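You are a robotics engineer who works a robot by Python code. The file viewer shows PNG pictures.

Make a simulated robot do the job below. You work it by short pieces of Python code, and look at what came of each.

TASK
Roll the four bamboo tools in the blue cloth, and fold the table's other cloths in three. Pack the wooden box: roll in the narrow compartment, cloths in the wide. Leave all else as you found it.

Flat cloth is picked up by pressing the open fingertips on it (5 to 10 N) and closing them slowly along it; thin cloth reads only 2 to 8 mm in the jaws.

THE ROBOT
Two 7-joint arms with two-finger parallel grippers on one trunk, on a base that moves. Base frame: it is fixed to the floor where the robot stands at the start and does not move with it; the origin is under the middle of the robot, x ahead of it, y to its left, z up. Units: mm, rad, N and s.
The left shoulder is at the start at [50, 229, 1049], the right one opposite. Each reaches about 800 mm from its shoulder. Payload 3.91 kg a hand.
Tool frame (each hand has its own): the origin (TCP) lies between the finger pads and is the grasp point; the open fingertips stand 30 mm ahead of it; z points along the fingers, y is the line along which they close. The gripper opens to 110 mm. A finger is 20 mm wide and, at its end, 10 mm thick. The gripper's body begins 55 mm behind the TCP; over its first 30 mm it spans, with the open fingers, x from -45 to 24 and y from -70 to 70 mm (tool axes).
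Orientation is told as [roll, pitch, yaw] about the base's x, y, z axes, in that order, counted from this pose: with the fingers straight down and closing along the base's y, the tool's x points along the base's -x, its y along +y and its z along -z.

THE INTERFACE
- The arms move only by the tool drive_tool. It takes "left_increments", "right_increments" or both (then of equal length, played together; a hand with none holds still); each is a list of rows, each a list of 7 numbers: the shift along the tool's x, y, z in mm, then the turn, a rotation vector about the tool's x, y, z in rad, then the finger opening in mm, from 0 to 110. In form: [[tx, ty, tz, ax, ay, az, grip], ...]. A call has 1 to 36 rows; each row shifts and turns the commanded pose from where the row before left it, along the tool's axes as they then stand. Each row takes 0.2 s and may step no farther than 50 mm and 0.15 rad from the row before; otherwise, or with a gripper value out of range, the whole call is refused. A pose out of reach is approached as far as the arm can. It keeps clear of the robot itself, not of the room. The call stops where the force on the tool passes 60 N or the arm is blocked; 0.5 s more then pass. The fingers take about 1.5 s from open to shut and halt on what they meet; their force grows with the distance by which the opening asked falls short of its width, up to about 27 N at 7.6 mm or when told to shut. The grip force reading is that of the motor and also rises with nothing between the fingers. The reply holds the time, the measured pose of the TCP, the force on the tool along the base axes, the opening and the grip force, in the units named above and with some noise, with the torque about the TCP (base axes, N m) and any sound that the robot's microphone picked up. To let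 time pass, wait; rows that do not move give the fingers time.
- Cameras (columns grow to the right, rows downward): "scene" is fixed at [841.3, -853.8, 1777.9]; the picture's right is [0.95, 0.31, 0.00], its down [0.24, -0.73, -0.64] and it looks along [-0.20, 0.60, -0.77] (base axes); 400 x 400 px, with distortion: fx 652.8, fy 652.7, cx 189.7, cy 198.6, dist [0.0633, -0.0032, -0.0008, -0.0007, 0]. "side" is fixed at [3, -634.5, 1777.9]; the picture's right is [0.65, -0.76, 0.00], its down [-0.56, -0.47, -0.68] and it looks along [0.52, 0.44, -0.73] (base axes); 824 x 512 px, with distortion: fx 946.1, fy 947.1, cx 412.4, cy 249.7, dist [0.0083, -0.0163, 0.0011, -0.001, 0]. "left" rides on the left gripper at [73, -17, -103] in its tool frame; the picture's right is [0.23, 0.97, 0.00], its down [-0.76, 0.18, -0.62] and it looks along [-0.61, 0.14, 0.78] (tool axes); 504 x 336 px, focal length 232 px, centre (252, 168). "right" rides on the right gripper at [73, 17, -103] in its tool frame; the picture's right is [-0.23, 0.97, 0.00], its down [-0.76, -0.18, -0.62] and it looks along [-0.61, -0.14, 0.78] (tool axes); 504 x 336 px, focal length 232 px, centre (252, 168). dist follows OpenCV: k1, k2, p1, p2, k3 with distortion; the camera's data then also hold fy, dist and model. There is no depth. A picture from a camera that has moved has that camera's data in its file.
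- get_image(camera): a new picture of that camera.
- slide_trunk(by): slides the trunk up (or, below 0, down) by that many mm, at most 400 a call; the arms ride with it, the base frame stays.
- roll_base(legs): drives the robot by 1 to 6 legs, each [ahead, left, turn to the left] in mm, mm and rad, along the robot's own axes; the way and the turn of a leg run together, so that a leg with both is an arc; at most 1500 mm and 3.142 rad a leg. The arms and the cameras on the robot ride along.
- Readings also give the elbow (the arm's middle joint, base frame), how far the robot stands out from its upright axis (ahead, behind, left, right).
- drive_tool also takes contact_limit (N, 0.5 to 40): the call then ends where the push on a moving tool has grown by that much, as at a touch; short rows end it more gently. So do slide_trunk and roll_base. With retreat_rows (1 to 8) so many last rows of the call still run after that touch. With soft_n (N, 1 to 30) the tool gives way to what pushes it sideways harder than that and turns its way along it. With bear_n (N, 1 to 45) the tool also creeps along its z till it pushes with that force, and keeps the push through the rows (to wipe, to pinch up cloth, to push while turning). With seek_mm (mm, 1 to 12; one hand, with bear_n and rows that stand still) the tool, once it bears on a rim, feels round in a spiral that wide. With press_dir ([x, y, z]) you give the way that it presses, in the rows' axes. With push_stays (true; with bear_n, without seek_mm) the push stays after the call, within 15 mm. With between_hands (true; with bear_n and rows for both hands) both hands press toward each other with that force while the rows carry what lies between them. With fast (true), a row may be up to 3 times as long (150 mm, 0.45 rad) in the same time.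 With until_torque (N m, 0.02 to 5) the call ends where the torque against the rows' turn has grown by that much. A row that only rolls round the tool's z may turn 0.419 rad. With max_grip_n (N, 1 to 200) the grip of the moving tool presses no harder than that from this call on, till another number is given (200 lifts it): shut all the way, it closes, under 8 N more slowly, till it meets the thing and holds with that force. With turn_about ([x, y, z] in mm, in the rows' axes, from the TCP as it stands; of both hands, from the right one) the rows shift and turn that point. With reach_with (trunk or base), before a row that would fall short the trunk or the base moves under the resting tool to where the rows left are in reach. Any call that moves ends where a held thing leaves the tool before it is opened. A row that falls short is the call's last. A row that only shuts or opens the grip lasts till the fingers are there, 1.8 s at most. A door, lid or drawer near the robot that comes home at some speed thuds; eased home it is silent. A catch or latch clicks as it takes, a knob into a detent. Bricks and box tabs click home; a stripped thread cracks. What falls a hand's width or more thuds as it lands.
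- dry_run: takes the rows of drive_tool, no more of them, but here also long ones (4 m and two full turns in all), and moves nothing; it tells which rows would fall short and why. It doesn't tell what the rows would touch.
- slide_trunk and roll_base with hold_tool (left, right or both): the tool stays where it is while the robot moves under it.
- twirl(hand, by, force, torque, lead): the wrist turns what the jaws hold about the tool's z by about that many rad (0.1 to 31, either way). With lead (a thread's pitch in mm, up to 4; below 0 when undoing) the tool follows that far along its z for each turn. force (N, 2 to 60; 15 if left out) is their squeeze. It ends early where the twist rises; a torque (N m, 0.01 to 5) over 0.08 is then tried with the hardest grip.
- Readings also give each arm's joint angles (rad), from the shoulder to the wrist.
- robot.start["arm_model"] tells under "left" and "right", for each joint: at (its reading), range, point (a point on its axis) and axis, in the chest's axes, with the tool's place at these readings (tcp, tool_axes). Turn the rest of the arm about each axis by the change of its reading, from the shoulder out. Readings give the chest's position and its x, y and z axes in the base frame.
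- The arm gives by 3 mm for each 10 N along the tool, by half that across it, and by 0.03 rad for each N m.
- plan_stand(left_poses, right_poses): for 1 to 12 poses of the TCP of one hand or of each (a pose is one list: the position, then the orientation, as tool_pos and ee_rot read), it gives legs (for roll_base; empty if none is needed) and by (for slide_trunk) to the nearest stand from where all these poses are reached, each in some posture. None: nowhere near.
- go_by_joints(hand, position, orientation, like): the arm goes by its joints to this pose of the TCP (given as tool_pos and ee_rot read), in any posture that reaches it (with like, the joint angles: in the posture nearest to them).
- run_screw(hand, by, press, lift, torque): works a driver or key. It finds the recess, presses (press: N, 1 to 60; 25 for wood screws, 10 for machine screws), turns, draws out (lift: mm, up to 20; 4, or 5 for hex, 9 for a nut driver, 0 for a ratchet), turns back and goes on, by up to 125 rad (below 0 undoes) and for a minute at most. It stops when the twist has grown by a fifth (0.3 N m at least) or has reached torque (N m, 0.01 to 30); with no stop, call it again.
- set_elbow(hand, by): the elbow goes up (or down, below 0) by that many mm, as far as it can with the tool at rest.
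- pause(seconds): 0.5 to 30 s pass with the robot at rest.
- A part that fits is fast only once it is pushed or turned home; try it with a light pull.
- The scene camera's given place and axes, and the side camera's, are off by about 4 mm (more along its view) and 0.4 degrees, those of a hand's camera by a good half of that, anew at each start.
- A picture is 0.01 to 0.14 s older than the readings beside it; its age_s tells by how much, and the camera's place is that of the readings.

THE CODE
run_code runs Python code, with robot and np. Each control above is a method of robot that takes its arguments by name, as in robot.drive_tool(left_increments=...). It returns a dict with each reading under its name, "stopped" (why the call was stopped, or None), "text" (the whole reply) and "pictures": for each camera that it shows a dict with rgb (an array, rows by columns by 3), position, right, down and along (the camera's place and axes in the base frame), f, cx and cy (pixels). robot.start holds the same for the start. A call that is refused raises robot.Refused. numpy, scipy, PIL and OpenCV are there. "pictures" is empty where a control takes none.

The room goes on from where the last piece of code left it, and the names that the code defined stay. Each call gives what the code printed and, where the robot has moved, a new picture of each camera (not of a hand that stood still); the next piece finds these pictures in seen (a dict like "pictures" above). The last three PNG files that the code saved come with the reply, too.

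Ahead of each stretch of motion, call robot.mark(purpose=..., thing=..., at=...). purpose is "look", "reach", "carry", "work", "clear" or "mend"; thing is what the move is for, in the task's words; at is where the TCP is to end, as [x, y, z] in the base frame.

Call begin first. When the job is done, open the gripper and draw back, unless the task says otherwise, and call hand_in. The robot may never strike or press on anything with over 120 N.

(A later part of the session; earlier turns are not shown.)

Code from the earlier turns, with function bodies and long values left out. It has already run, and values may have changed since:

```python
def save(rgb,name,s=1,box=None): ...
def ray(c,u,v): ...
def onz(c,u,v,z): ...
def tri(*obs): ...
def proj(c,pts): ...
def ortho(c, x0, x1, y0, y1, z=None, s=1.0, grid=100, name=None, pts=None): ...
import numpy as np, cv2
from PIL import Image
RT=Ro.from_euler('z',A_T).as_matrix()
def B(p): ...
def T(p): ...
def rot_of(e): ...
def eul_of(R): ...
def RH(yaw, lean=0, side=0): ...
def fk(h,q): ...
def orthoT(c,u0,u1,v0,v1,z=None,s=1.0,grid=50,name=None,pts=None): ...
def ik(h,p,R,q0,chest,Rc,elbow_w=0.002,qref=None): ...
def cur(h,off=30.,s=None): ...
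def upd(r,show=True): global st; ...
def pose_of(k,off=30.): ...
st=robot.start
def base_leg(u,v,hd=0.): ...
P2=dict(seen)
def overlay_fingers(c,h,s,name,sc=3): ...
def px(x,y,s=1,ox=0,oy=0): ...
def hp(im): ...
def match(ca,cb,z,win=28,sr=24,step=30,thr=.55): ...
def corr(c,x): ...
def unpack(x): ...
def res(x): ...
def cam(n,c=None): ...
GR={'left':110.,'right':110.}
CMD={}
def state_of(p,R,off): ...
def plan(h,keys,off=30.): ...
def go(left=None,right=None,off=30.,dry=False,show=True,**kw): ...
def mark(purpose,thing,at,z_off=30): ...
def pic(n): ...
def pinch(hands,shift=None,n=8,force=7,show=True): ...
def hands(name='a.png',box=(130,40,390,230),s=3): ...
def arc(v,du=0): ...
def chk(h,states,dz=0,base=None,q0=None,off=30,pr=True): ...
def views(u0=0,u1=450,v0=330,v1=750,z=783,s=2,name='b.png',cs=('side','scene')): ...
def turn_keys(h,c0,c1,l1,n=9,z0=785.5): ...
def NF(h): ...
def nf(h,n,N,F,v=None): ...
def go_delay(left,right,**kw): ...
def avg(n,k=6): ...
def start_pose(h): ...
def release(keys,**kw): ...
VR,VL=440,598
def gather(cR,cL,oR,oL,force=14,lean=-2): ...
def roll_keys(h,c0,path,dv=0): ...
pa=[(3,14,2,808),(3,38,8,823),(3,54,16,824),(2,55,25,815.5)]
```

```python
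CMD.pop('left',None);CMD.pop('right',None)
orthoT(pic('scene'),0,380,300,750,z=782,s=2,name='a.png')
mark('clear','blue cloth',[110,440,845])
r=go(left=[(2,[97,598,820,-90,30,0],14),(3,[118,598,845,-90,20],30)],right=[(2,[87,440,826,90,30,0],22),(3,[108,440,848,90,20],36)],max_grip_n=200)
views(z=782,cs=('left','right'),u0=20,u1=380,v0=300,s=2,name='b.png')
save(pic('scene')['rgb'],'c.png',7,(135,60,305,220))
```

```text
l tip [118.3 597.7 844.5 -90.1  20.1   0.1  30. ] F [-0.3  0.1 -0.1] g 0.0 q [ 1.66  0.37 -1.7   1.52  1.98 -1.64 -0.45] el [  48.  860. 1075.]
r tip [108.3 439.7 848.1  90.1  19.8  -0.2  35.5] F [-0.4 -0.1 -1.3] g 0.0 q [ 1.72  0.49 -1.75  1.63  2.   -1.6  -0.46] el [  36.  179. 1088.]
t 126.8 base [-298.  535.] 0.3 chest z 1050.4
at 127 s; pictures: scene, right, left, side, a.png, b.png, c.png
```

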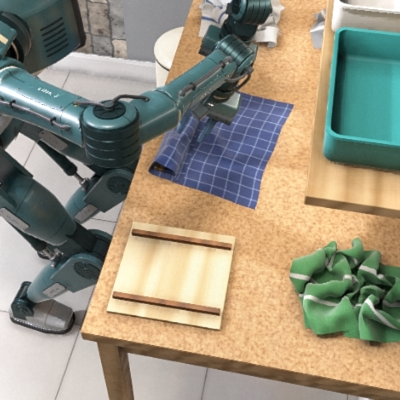

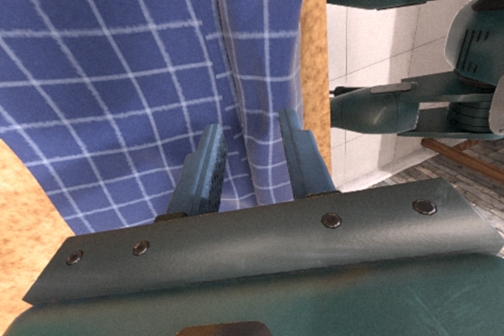

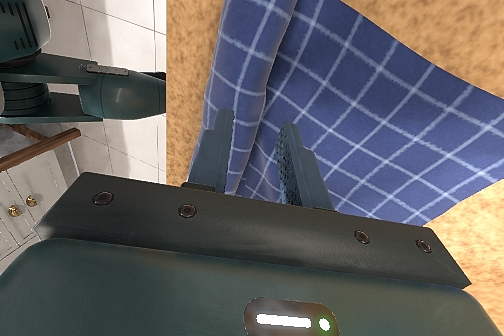

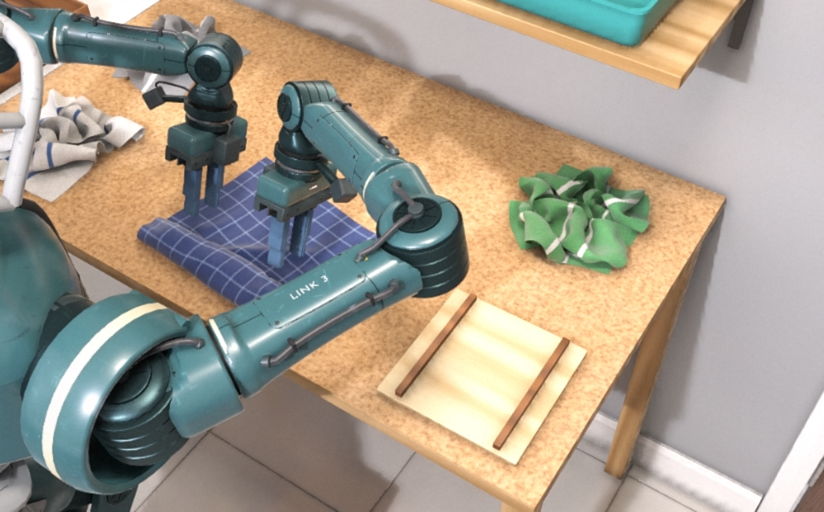

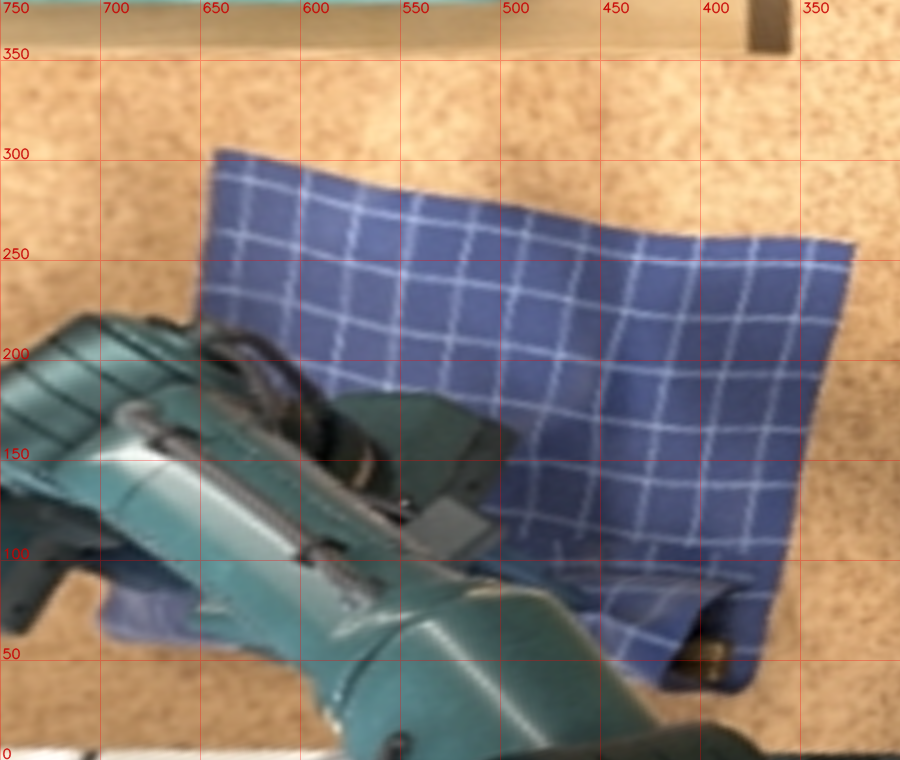

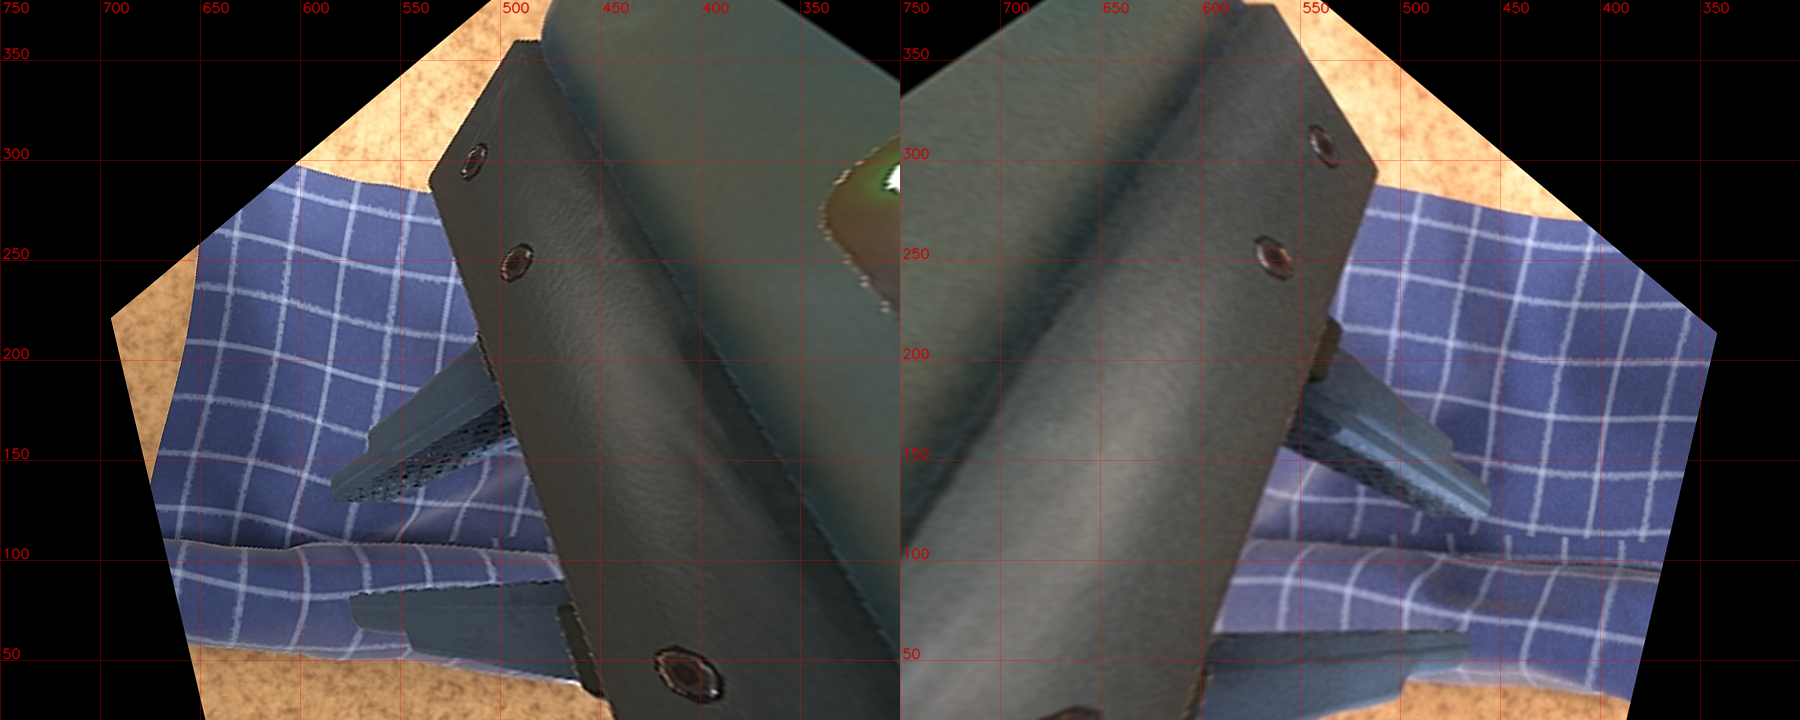

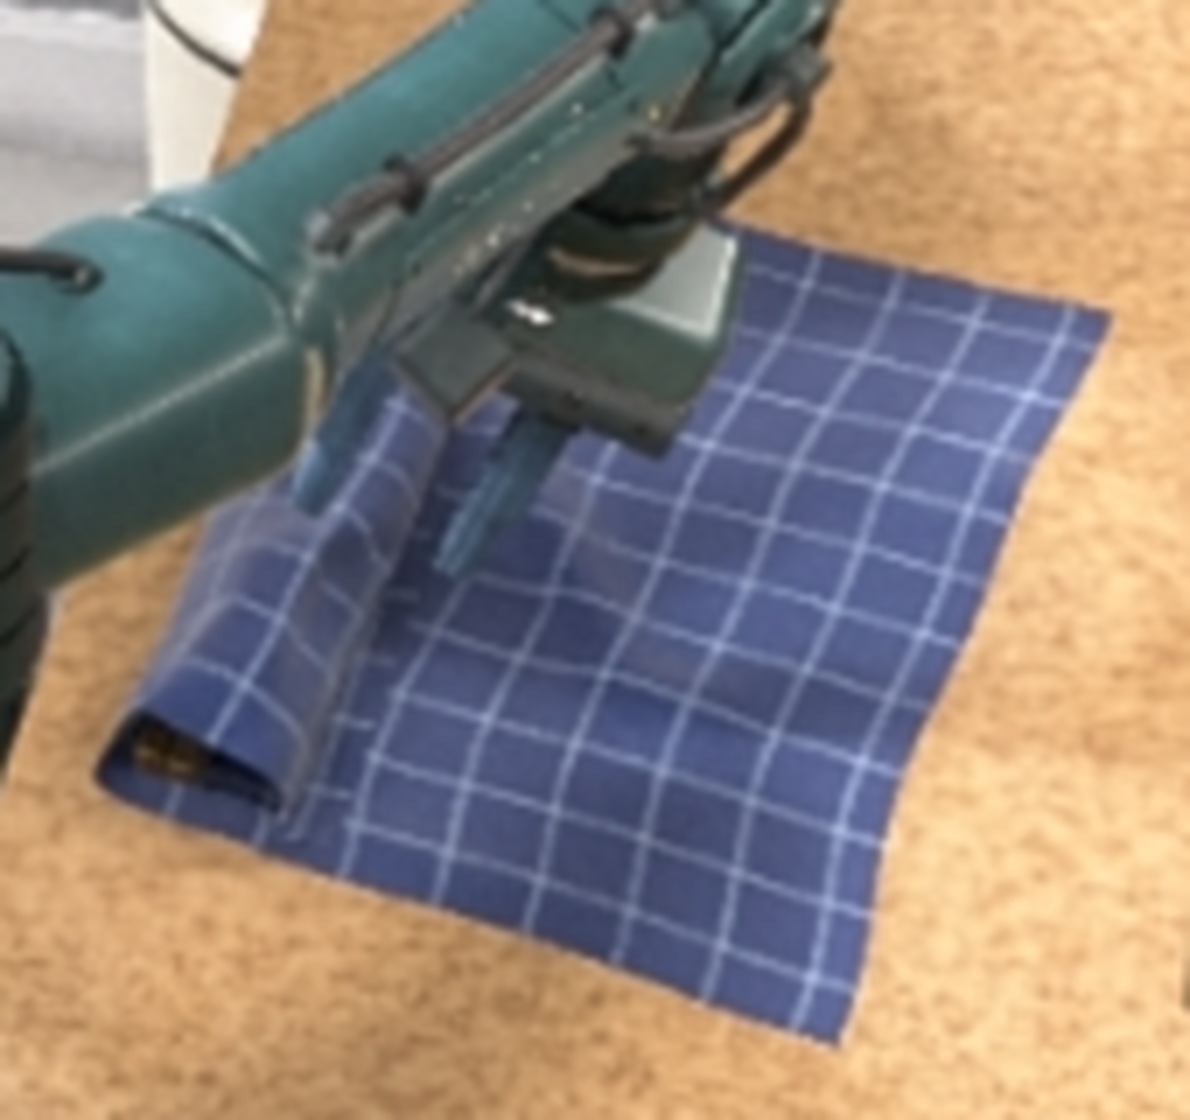

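```python
mark('reach','blue cloth',[240,380,783])
r=go(left=[(6,[250,590,822,-96,2,0],36),(4,[268,588,792,-98,0],36)],right=[(6,[225,390,822,88,2,0],36),(4,[240,380,792,87,0],36)])
Image.fromarray(np.hstack([orthoT(pic('left'),200,340,520,680,z=782,s=4,grid=10),orthoT(pic('right'),180,320,300,460,z=782,s=4,grid=10)])).save('a.png')
```

```text
l tip [267.2 587.8 792.1 -98.    0.2   0.1  36.1] F [-0.4  0.3 -0.5] g 0.0 q [ 1.59  0.18 -1.75  1.07  1.68 -1.43 -0.84] el [  62.  803. 1053.]
r tip [239.6 380.5 791.9  87.3  -0.   -0.2  35.5] F [-0.4  0.1 -0.5] g 0.1 q [ 1.66  0.53 -1.83  1.41  1.68 -1.37 -0.66] el [  34.  168. 1069.]
t 129.2 base [-298.  535.] 0.3 chest z 1050.7
at 129 s; pictures: scene, right, left, side, a.png
```

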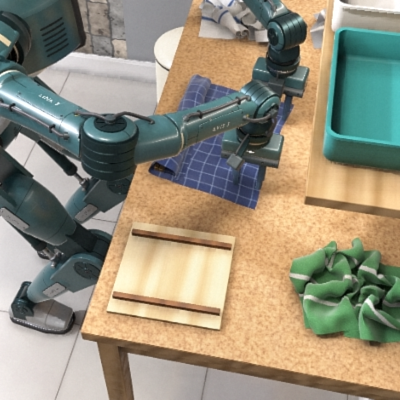

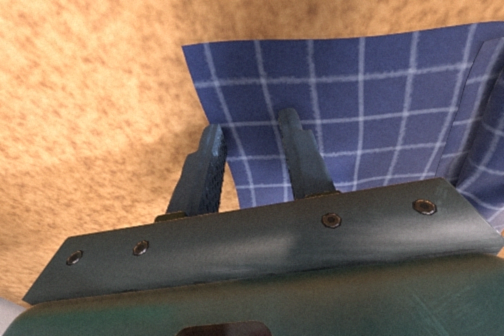

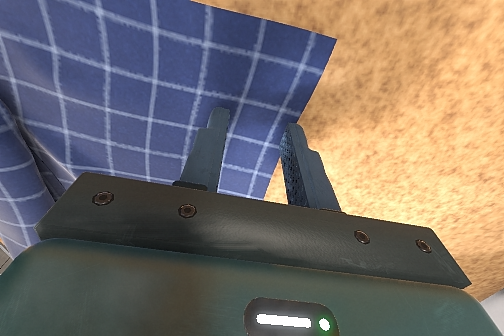

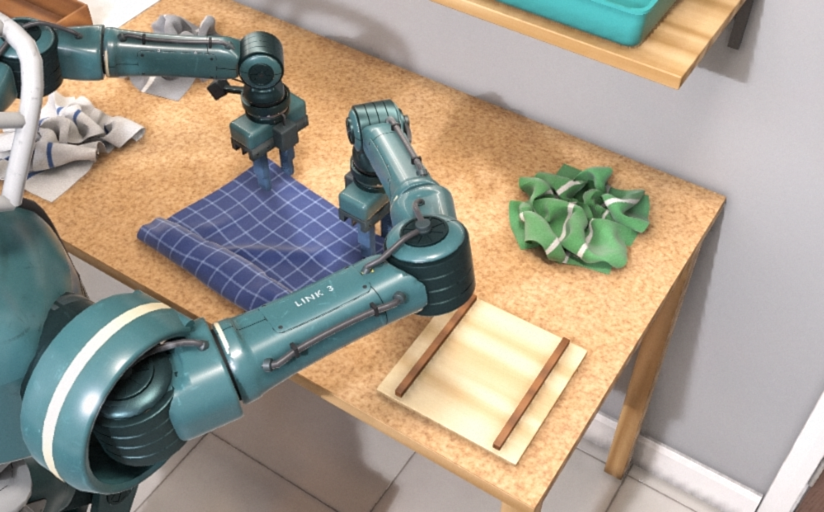

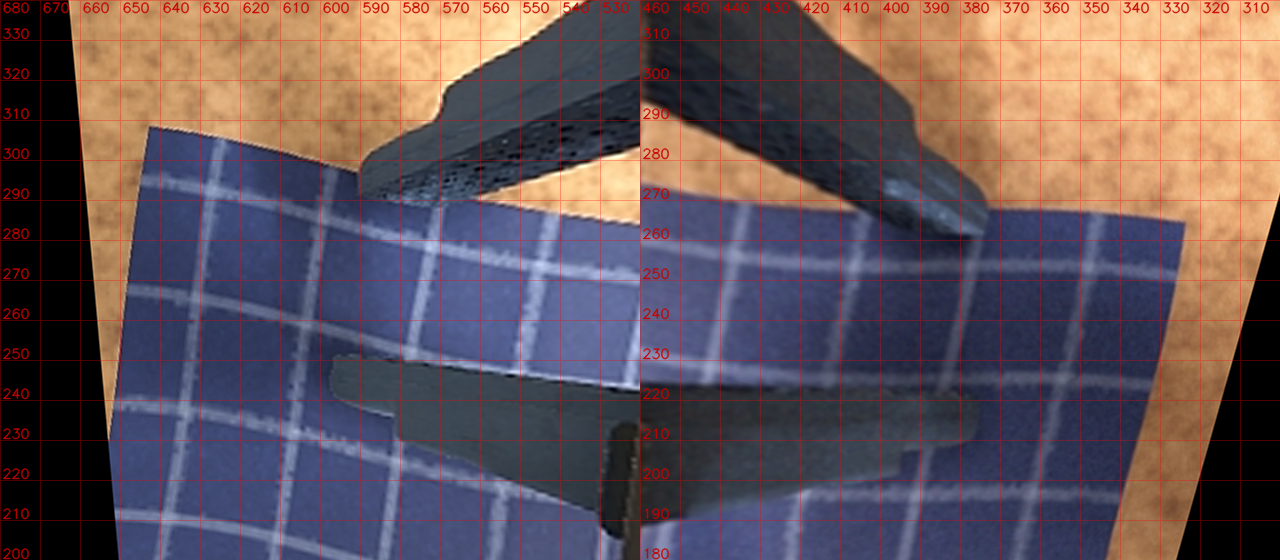

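```python
def pinch(hands,shift=None,step=4.5,force=7,show=True):
    a={};n=int(max(np.ceil((GR[h]-8)/step) for h in hands))
    for h in hands:
        R=rot_of(st[h+'_ee_rot']);d=np.zeros(3)
        if shift and h in shift: d=R.T@RT@np.r_[shift[h],0]/(n+1)
        gs=list(np.linspace(GR[h],8,n+1)[1:])+[0.]
        a[h+'_increments']=[[*map(float,d),0,0,0,float(g)] for g in gs]+[[0,0,0,0,0,0,0]]*2
        GR[h]=0.
    return upd(robot.drive_tool(**a,bear_n=force),show)
mark('work','blue cloth',[228,381,783])
r=go(left=[(2,[271,587.5,786]),(2,None)],right=[(2,[243,380,786]),(2,None)],bear_n=7,show=False)
r=pinch(['left','right'],dict(left=(-15,2),right=(-15,1)))
if min(r['left_opening'],r['right_opening'])>.5:
    r=go(left=[(3,[262,592,797,-97,-4,0]),(5,[290,618,806,-90,-18,0])],right=[(3,[240,386,797,88,-4,0]),(5,[280,408,806,90,-18,0])])
orthoT(pic('scene'),0,380,300,750,z=782,s=2,name='a.png')
hands('b.png',box=(110,0,400,230))
```

```text
l tip [257.4 588.5 783.2 -97.9  -0.5   0.5   4.4] F [ 1.2 -0.9  9.1] g 19.7 q [ 1.58  0.22 -1.75  1.14  1.65 -1.4  -0.79] el [  60.  813. 1049.]
r tip [229.8 381.8 783.8  86.9  -0.5  -0.3   2.1] F [ 3.3 -0.   6.7] g 13.2 q [ 1.64  0.55 -1.83  1.46  1.65 -1.35 -0.61] el [  31.  162. 1064.]
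t 132.5 base [-298.  535.] 0.3 chest z 1050.8
l tip [289.4 617.3 806.1 -90.1 -18.    0.    2.1] F [-0.7 -2.7 -1. ] g 13.9 q [ 1.64  0.37 -1.79  1.4   1.39 -1.24 -0.48] el [  49.  858. 1067.]
r tip [279.5 407.3 804.3  89.9 -17.9  -0.1   2.1] F [-0.3  2.4 -0.3] g 13.9 q [ 1.67  0.52 -1.83  1.52  1.39 -1.2  -0.5 ] el [  36.  172. 1073.]
t 134.6 base [-298.  535.] 0.3 chest z 1050.8
at 135 s; pictures: scene, right, left, side, a.png, b.png
```

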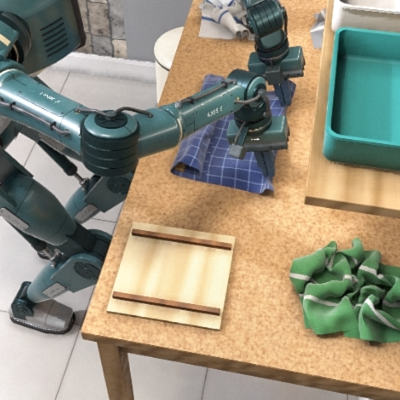

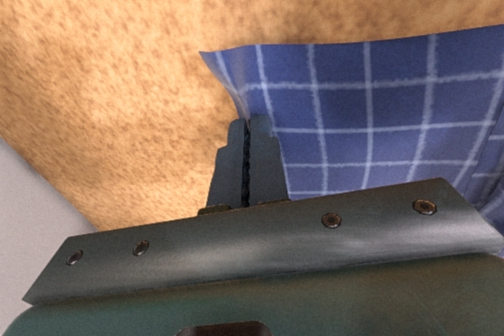

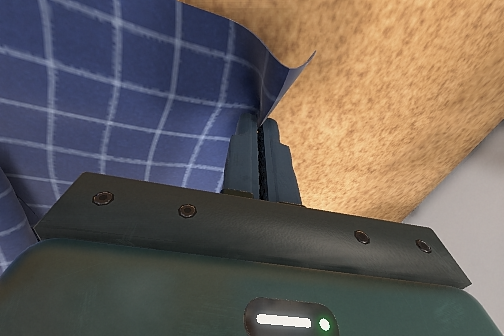

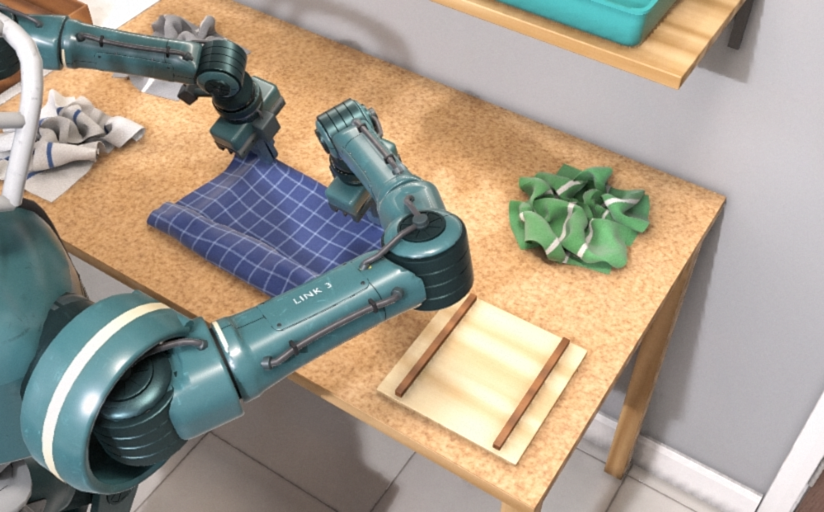

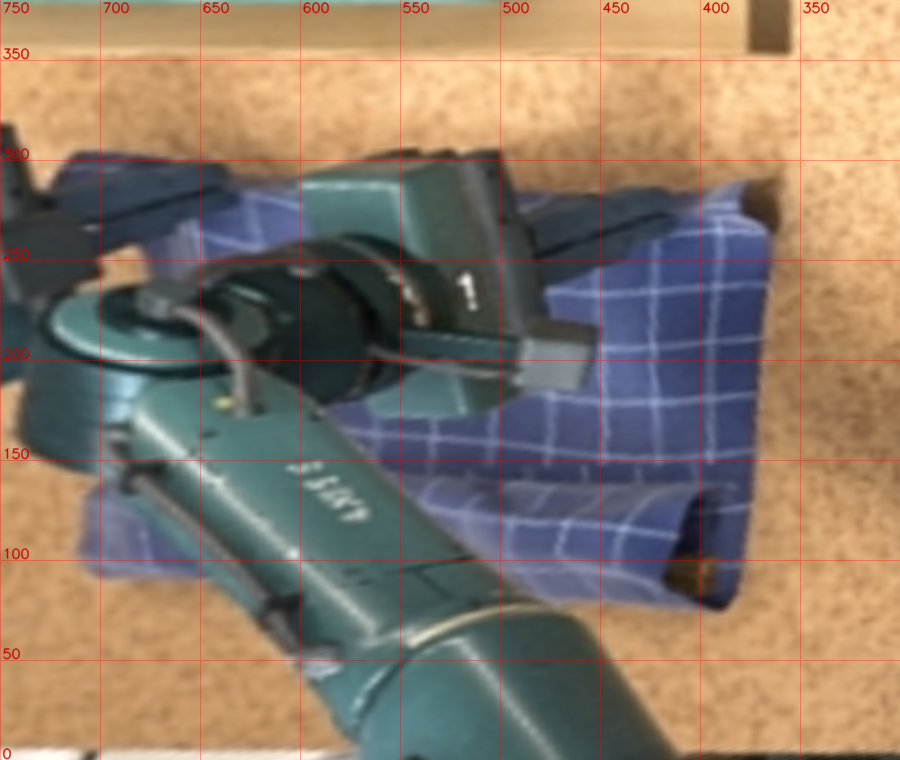

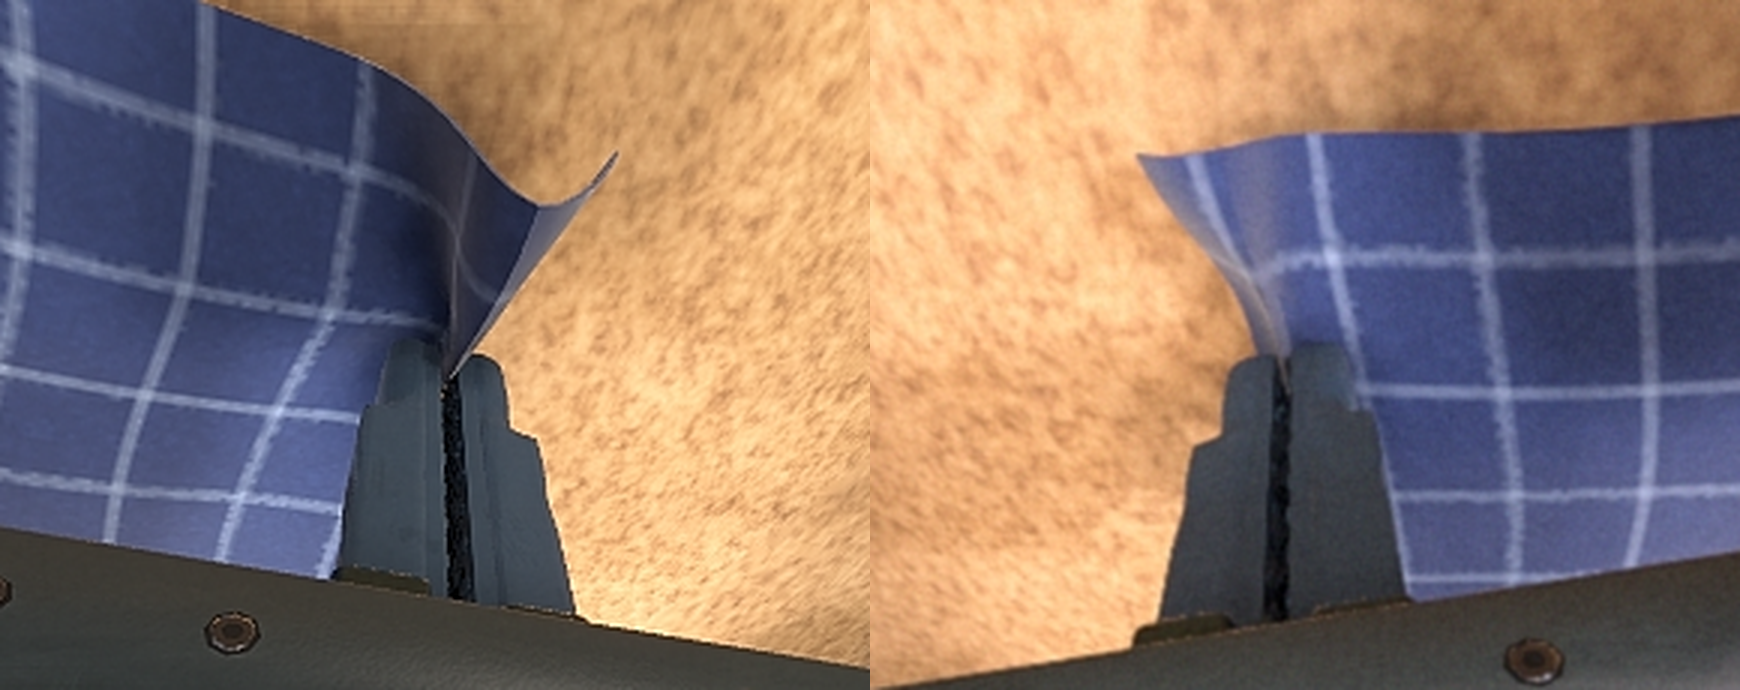

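```python
def arc(v0,v1,du):
    P_=[(3,245,866,-18),(3,185,908,-18),(3,115,918,-16),(3,50,885,-14),(3,13,835,-12),(3,3,797,-10)]
    return [(n,[u+du,v0+(v1-v0)*min(1,(i+1)/4),z,None,l,0]) for i,(n,u,z,l) in enumerate(P_)]
kl,kr=arc(616,632,6),arc(407.3,424,0)
go(left=kl,right=kr,dry=True)
mark('work','blue cloth',[3,424,797])
r=go(left=kl,right=kr)
save(pic('scene')['rgb'],'a.png',8,(115,70,255,210))
save(pic('left')['rgb'],'b.png',2);save(pic('right')['rgb'],'c.png',2)
```

```text
18 rows, max step 29.4 0.014
every row is in reach
l tip [  9.1 632.9 795.9 -90.2  -9.8  -0.1   2.1] F [ 0.3 -0.8 -0.5] g 14.0 q [ 1.71  0.59 -1.86  2.4   1.32 -1.39  0.26] el [  20.  921. 1082.]
r tip [  2.8 423.7 796.8  89.9 -10.    0.1   2.1] F [-0.   0.4 -0.4] g 13.8 q [ 1.74  0.64 -1.9   2.46  1.31 -1.37  0.28] el [  14.  137. 1089.]
t 138.8 base [-298.  535.] 0.3 chest z 1050.6
at 140 s; pictures: scene, right, left, side, a.png, b.png, c.png
```

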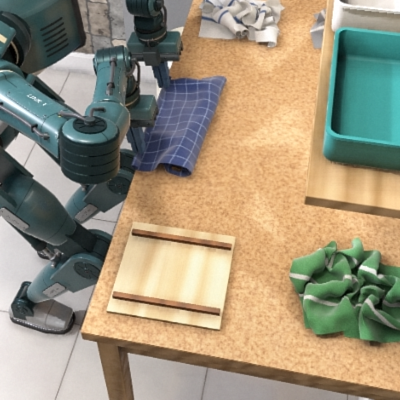

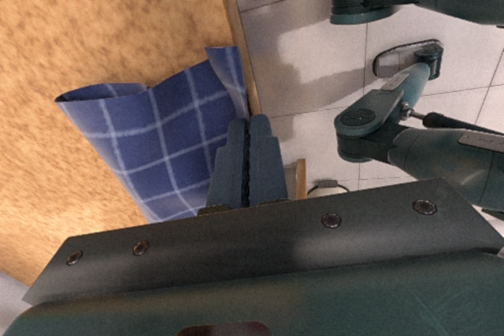

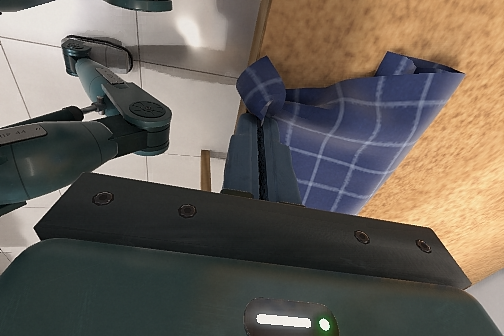

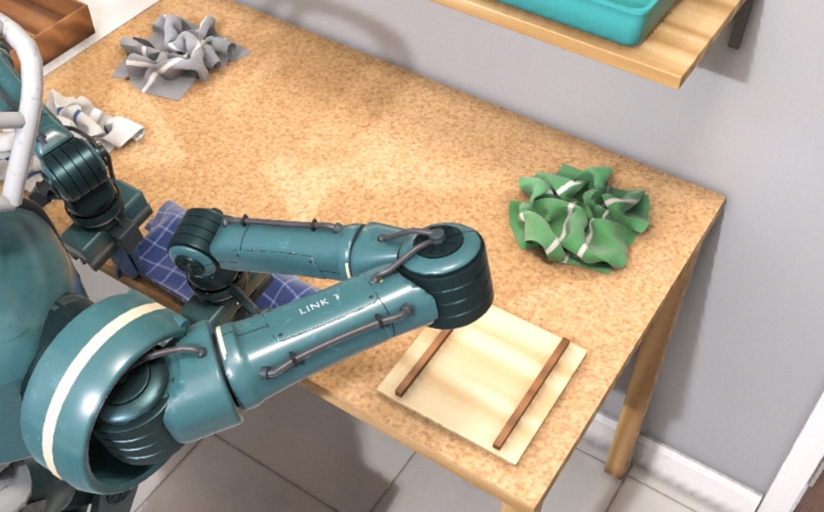

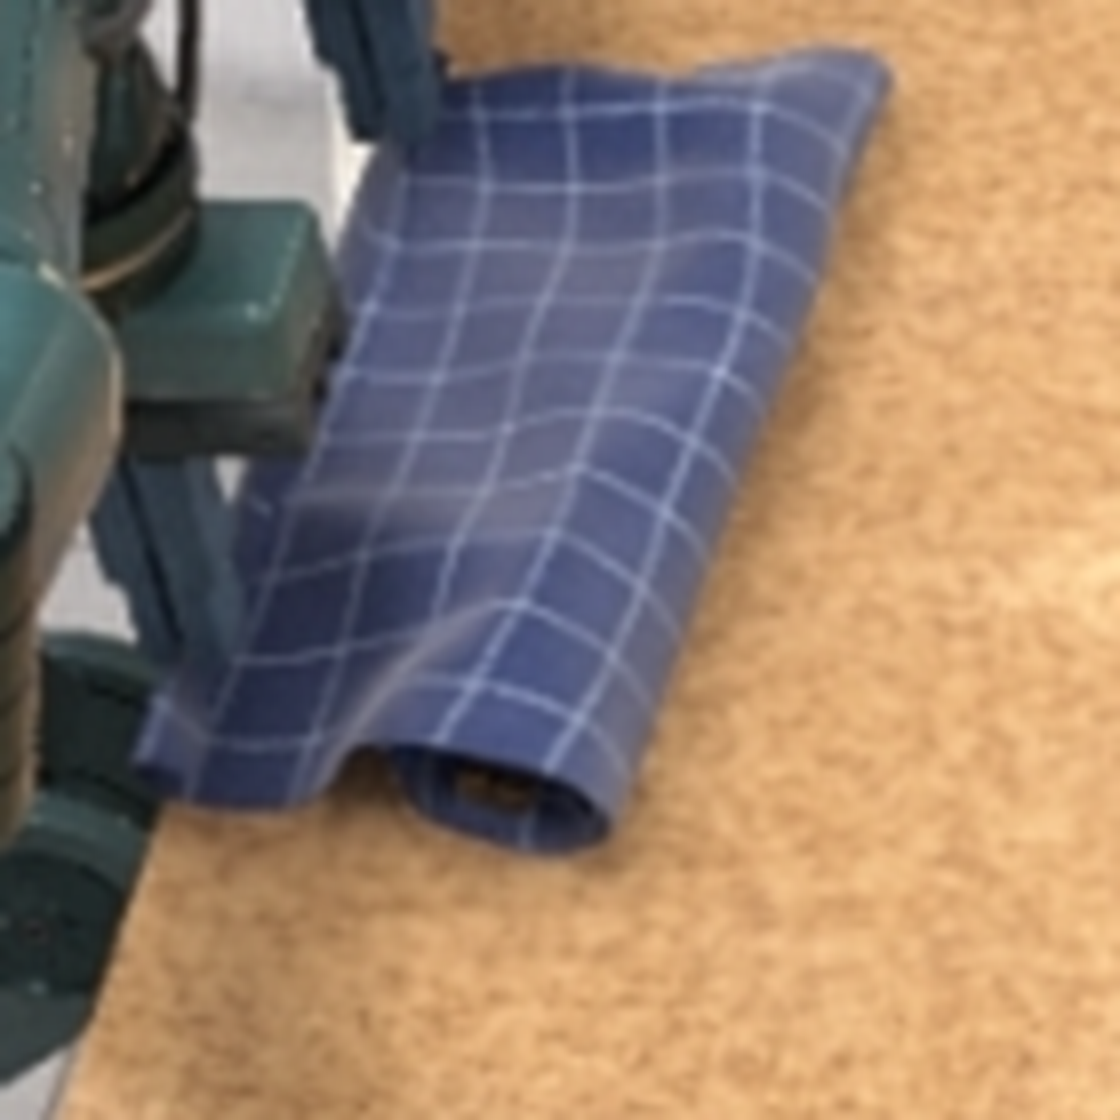

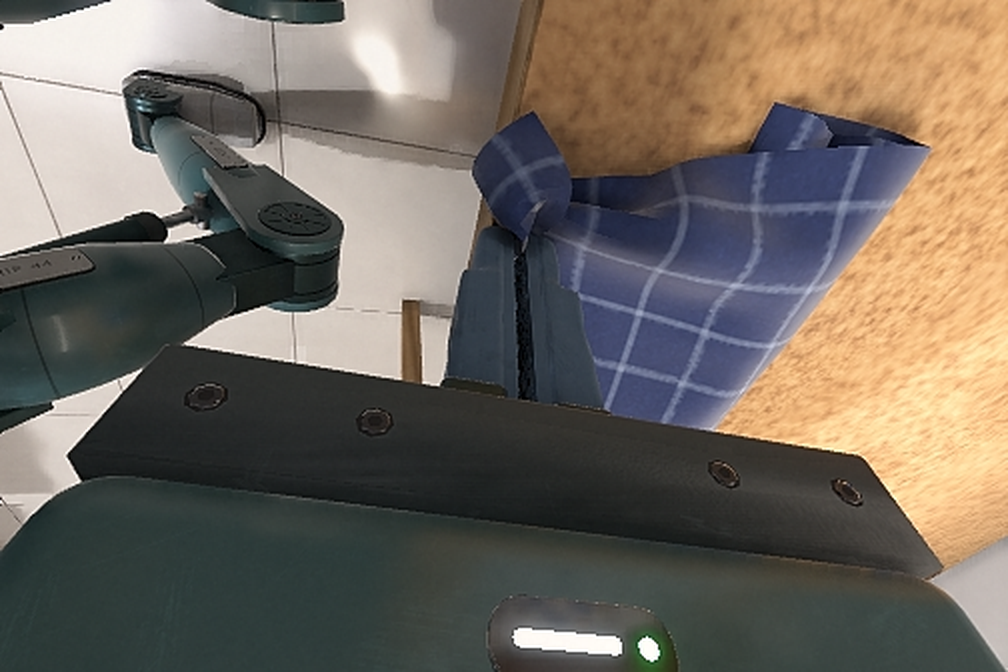

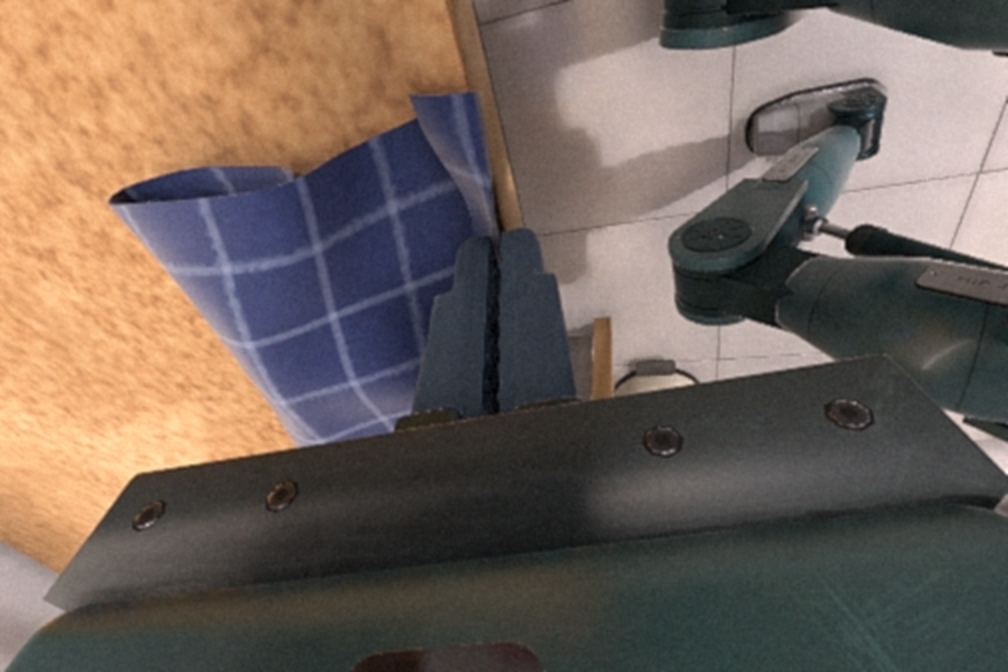

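```python
r=go(left=[(3,[-3,632,792,None,-10,0])],right=[(3,[-8,424,792,None,-10,0])],show=False)
mark('clear','blue cloth',[-16,424,815])
r=go(left=[(3,[-10,632,797],28)],right=[(3,[-15,424,797],28)],show=False)
mark('reach','roll',[98,385,830])
r=go(left=[(3,[-8,636,835,-90,-8],44),(6,[104,668,850,-90,0],80)],right=[(3,[-13,420,835,90,-8],44),(6,[96,386,850,90,0],80)])
Image.fromarray(np.hstack([orthoT(pic('left'),0,180,560,760,z=797,s=4,grid=10),orthoT(pic('right'),0,180,300,500,z=797,s=4,grid=10)])).save('a.png')
save(pic('scene')['rgb'],'b.png',8,(115,70,255,210))
```

```text
l tip [104.3 668.6 849.6 -90.   -0.   -0.2  79.8] F [-0.  -0.3 -0.1] g 0.1 q [ 1.78  0.69 -1.75  2.    1.7  -1.46 -0.29] el [  -1.  948. 1100.]
r tip [ 95.9 386.5 850.   90.1   0.1  -0.1  80.2] F [ 0.1 -0.2 -0.8] g 0.1 q [ 1.83  0.76 -1.8   2.05  1.71 -1.44 -0.3 ] el [ -11.  108. 1106.]
t 144.0 base [-298.  535.] 0.3 chest z 1050.8
at 144 s; pictures: scene, right, left, side, a.png, b.png
```

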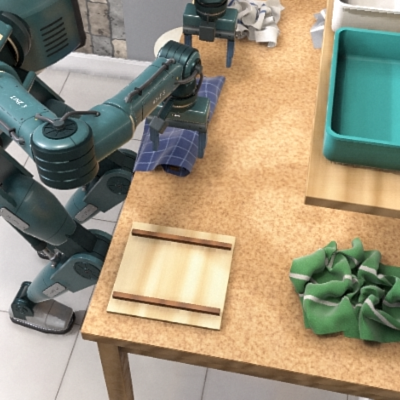

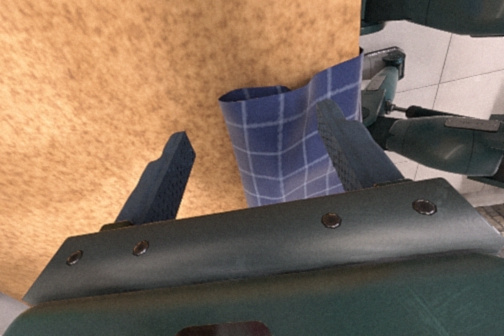

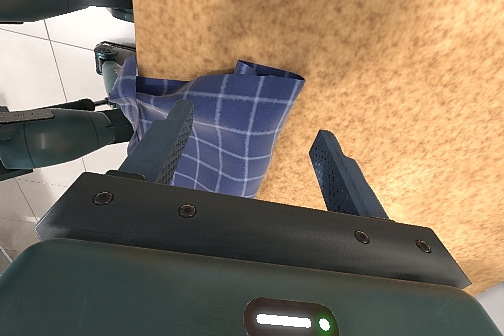

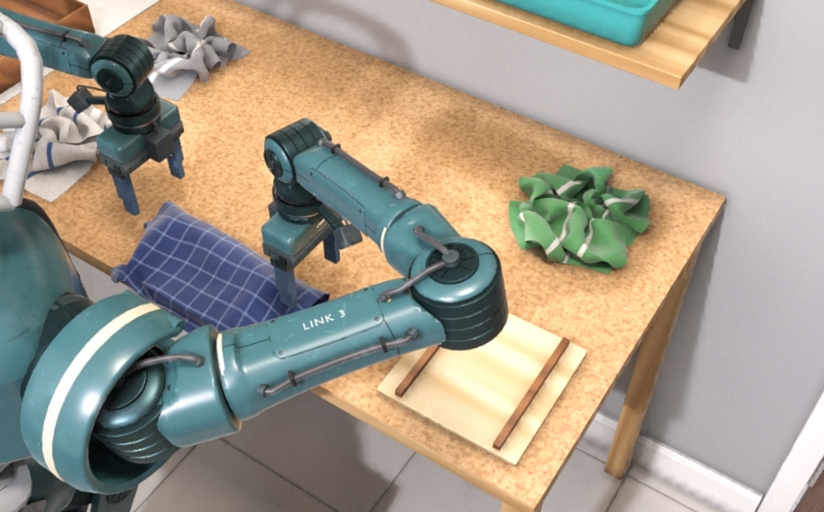

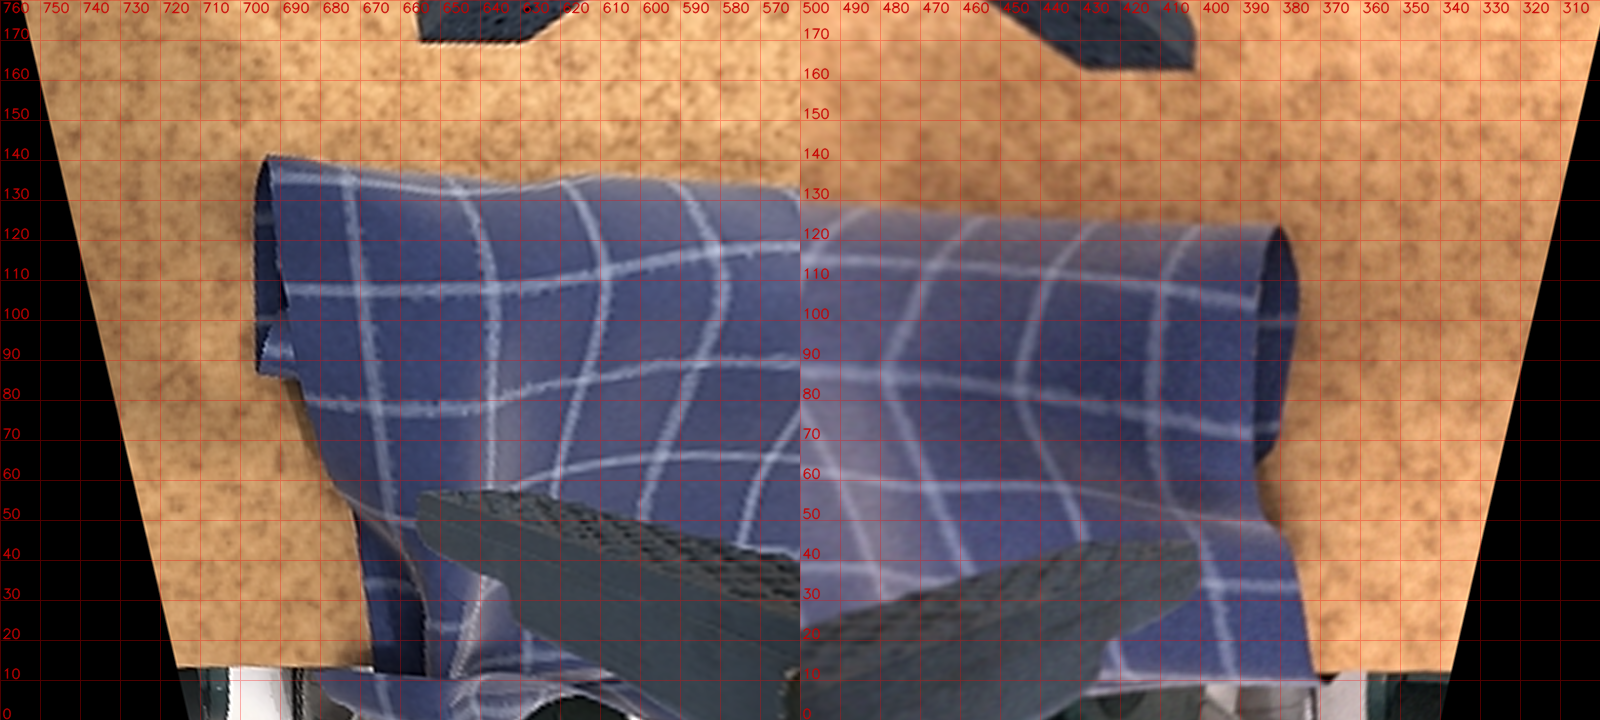

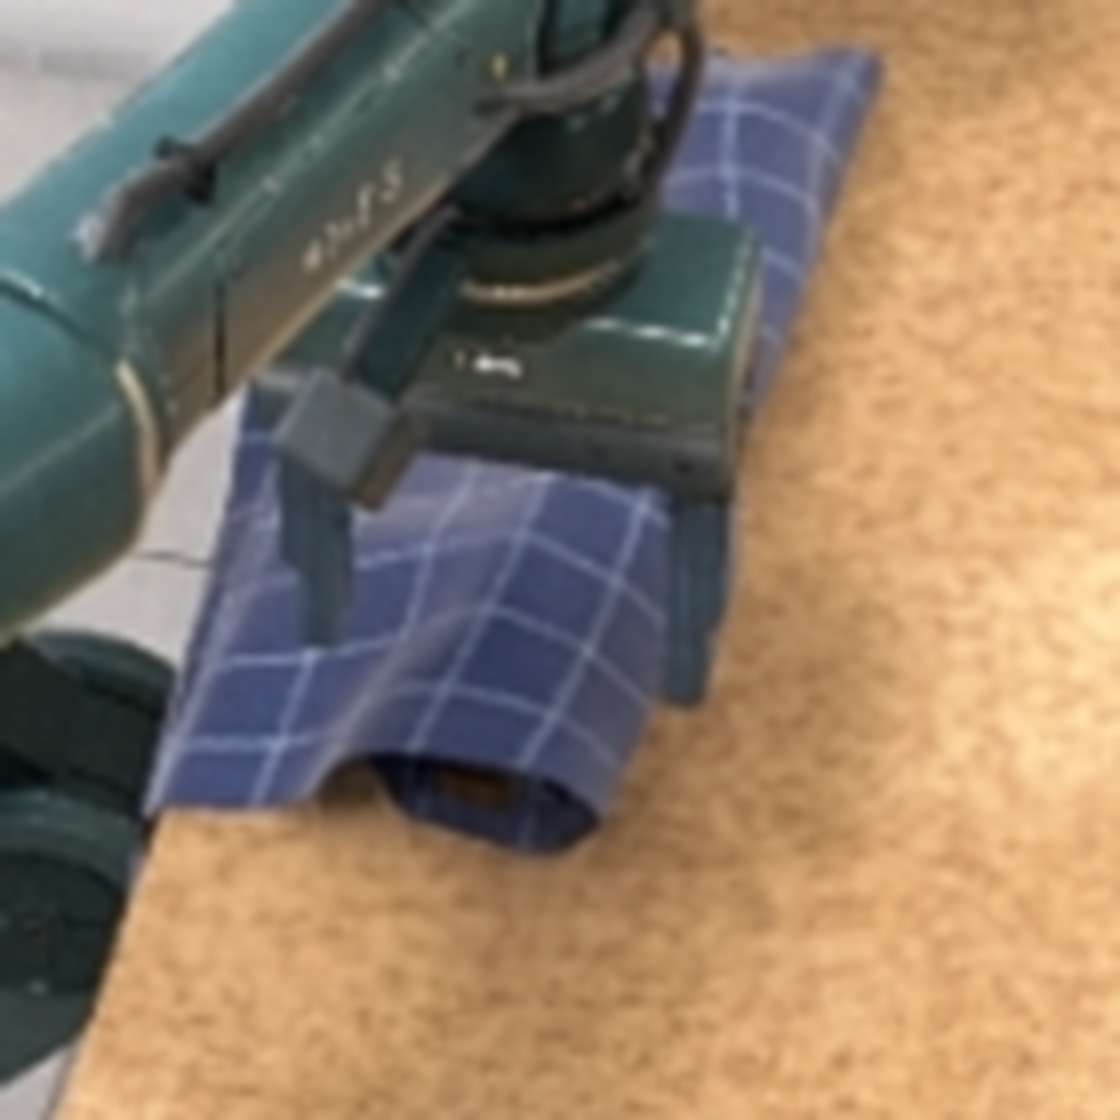

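```python
c=cam('scene',P2['scene'])
im=np.array(Image.fromarray(c['rgb']).crop((0,0,200,360)).resize((600,1080),Image.LANCZOS))
def draw(im,c,pts,col,s=3,ox=0,oy=0):
    uv=(proj(c,B(np.array(pts,float)))+.5-[ox,oy])*s
    cv2.polylines(im,[uv.astype(np.int32)],False,col,1,cv2.LINE_AA)
for du,col in ((100,(255,0,0)),(150,(0,255,0)),(200,(0,0,255))):
    for z in (780,900): draw(im,c,[[-299+du,435,z],[-299+du,635,z]],col)
draw(im,c,[[-299,535,500],[-299,535,1100]],(255,255,0))
c2=cam('side',P2['side']);im2=np.array(Image.fromarray(c2['rgb']).crop((0,152,300,512)).resize((900,1080),Image.LANCZOS))
for du,col in ((100,(255,0,0)),(150,(0,255,0)),(200,(0,0,255))):
    for z in (780,900,1050): draw(im2,c2,[[-299+du,435,z],[-299+du,635,z]],col,3,0,152)
Image.fromarray(np.hstack([im,im2])).save('a.png');print(st['stands out'])
```

```text
[460.0, 300.0, 470.0, 500.0]
at 144 s; pictures: a.png
```

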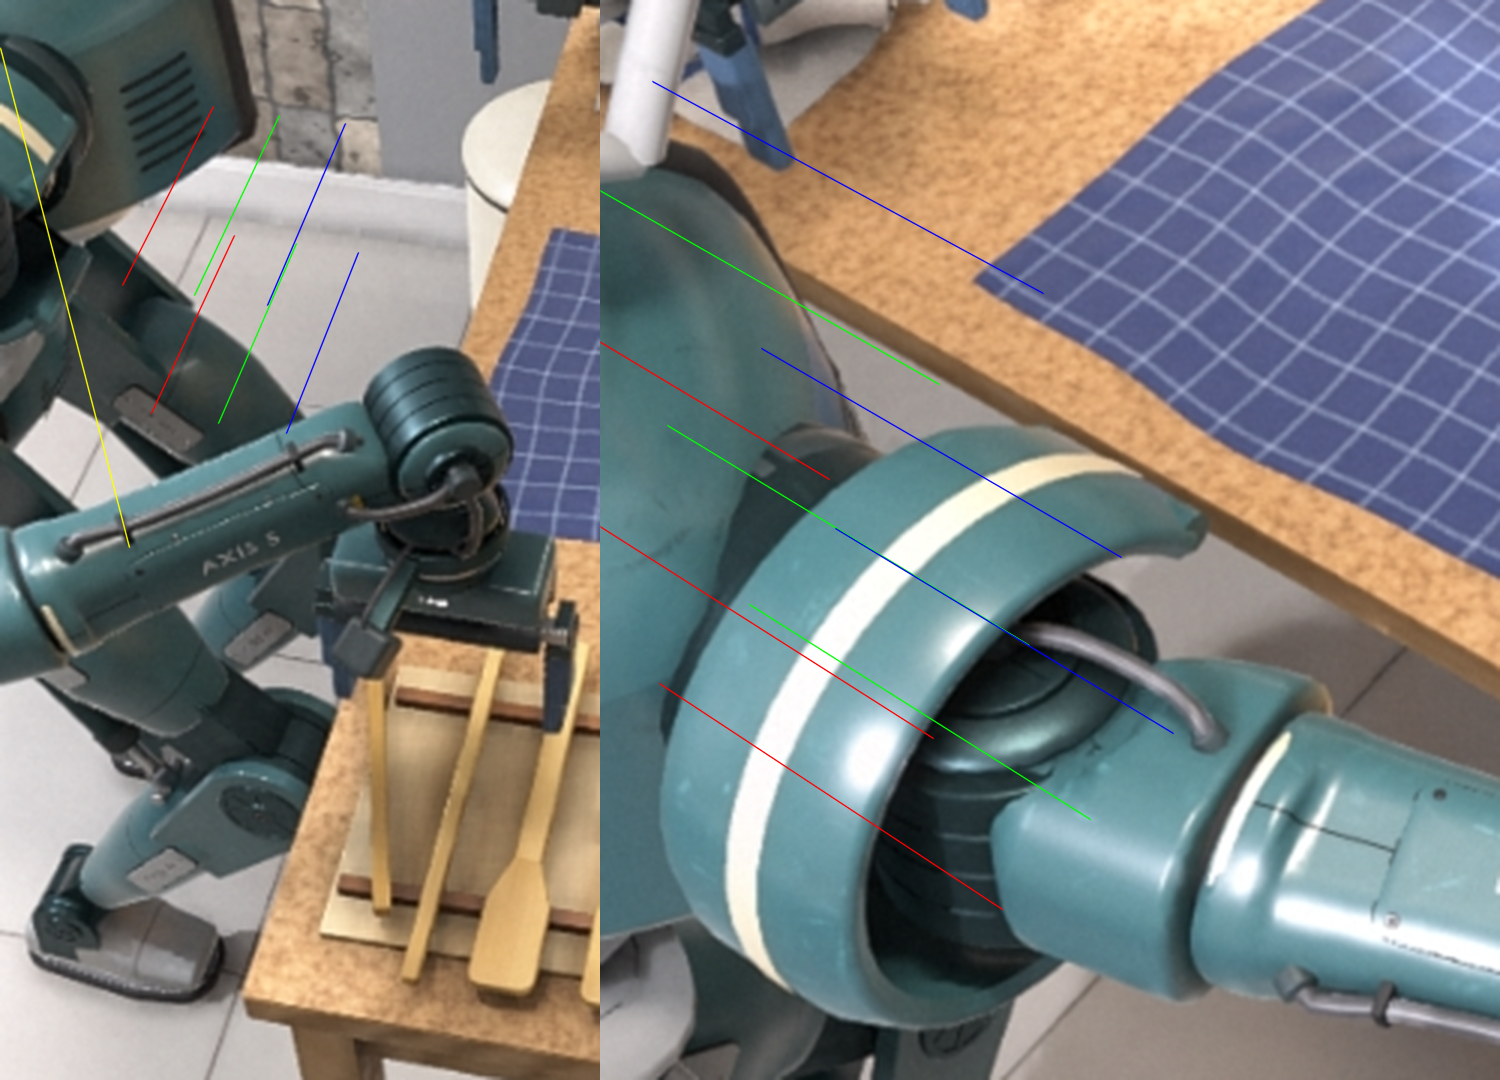

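```python
mark('reach','roll',[94,392,786])
r=go(left=[(3,[110,675,815],78),(3,[112,677,785.5],78)],right=[(3,[94,391,815],82),(3,[94,392,785.5],82)],show=False)
mark('work','roll',[95,392,785])
GR['left']=GR['right']=0.
r=go(left=[(3,[110,677,785],0),(5,None,0)],right=[(3,[96,392,785],0),(5,None,0)],max_grip_n=200)
hands(box=(110,0,400,230))
save(pic('scene')['rgb'],'b.png',8,(115,70,255,210))
```

```text
l tip [110.3 676.9 785.9 -90.   -0.2  -0.1   7.8] F [1.2 0.2 2.2] g 12.1 q [ 1.66  0.7  -1.82  1.97  1.55 -1.37 -0.31] el [   2.  950. 1067.]
r tip [ 95.7 392.2 785.4  90.1   0.   -0.1  18.7] F [-0.3 -0.4 -0.3] g 24.7 q [ 1.69  0.73 -1.86  2.04  1.56 -1.34 -0.27] el [  -0.  115. 1074.]
t 152.3 base [-298.  535.] 0.3 chest z 1050.8
at 152 s; pictures: scene, right, left, side, a.png, b.png
```

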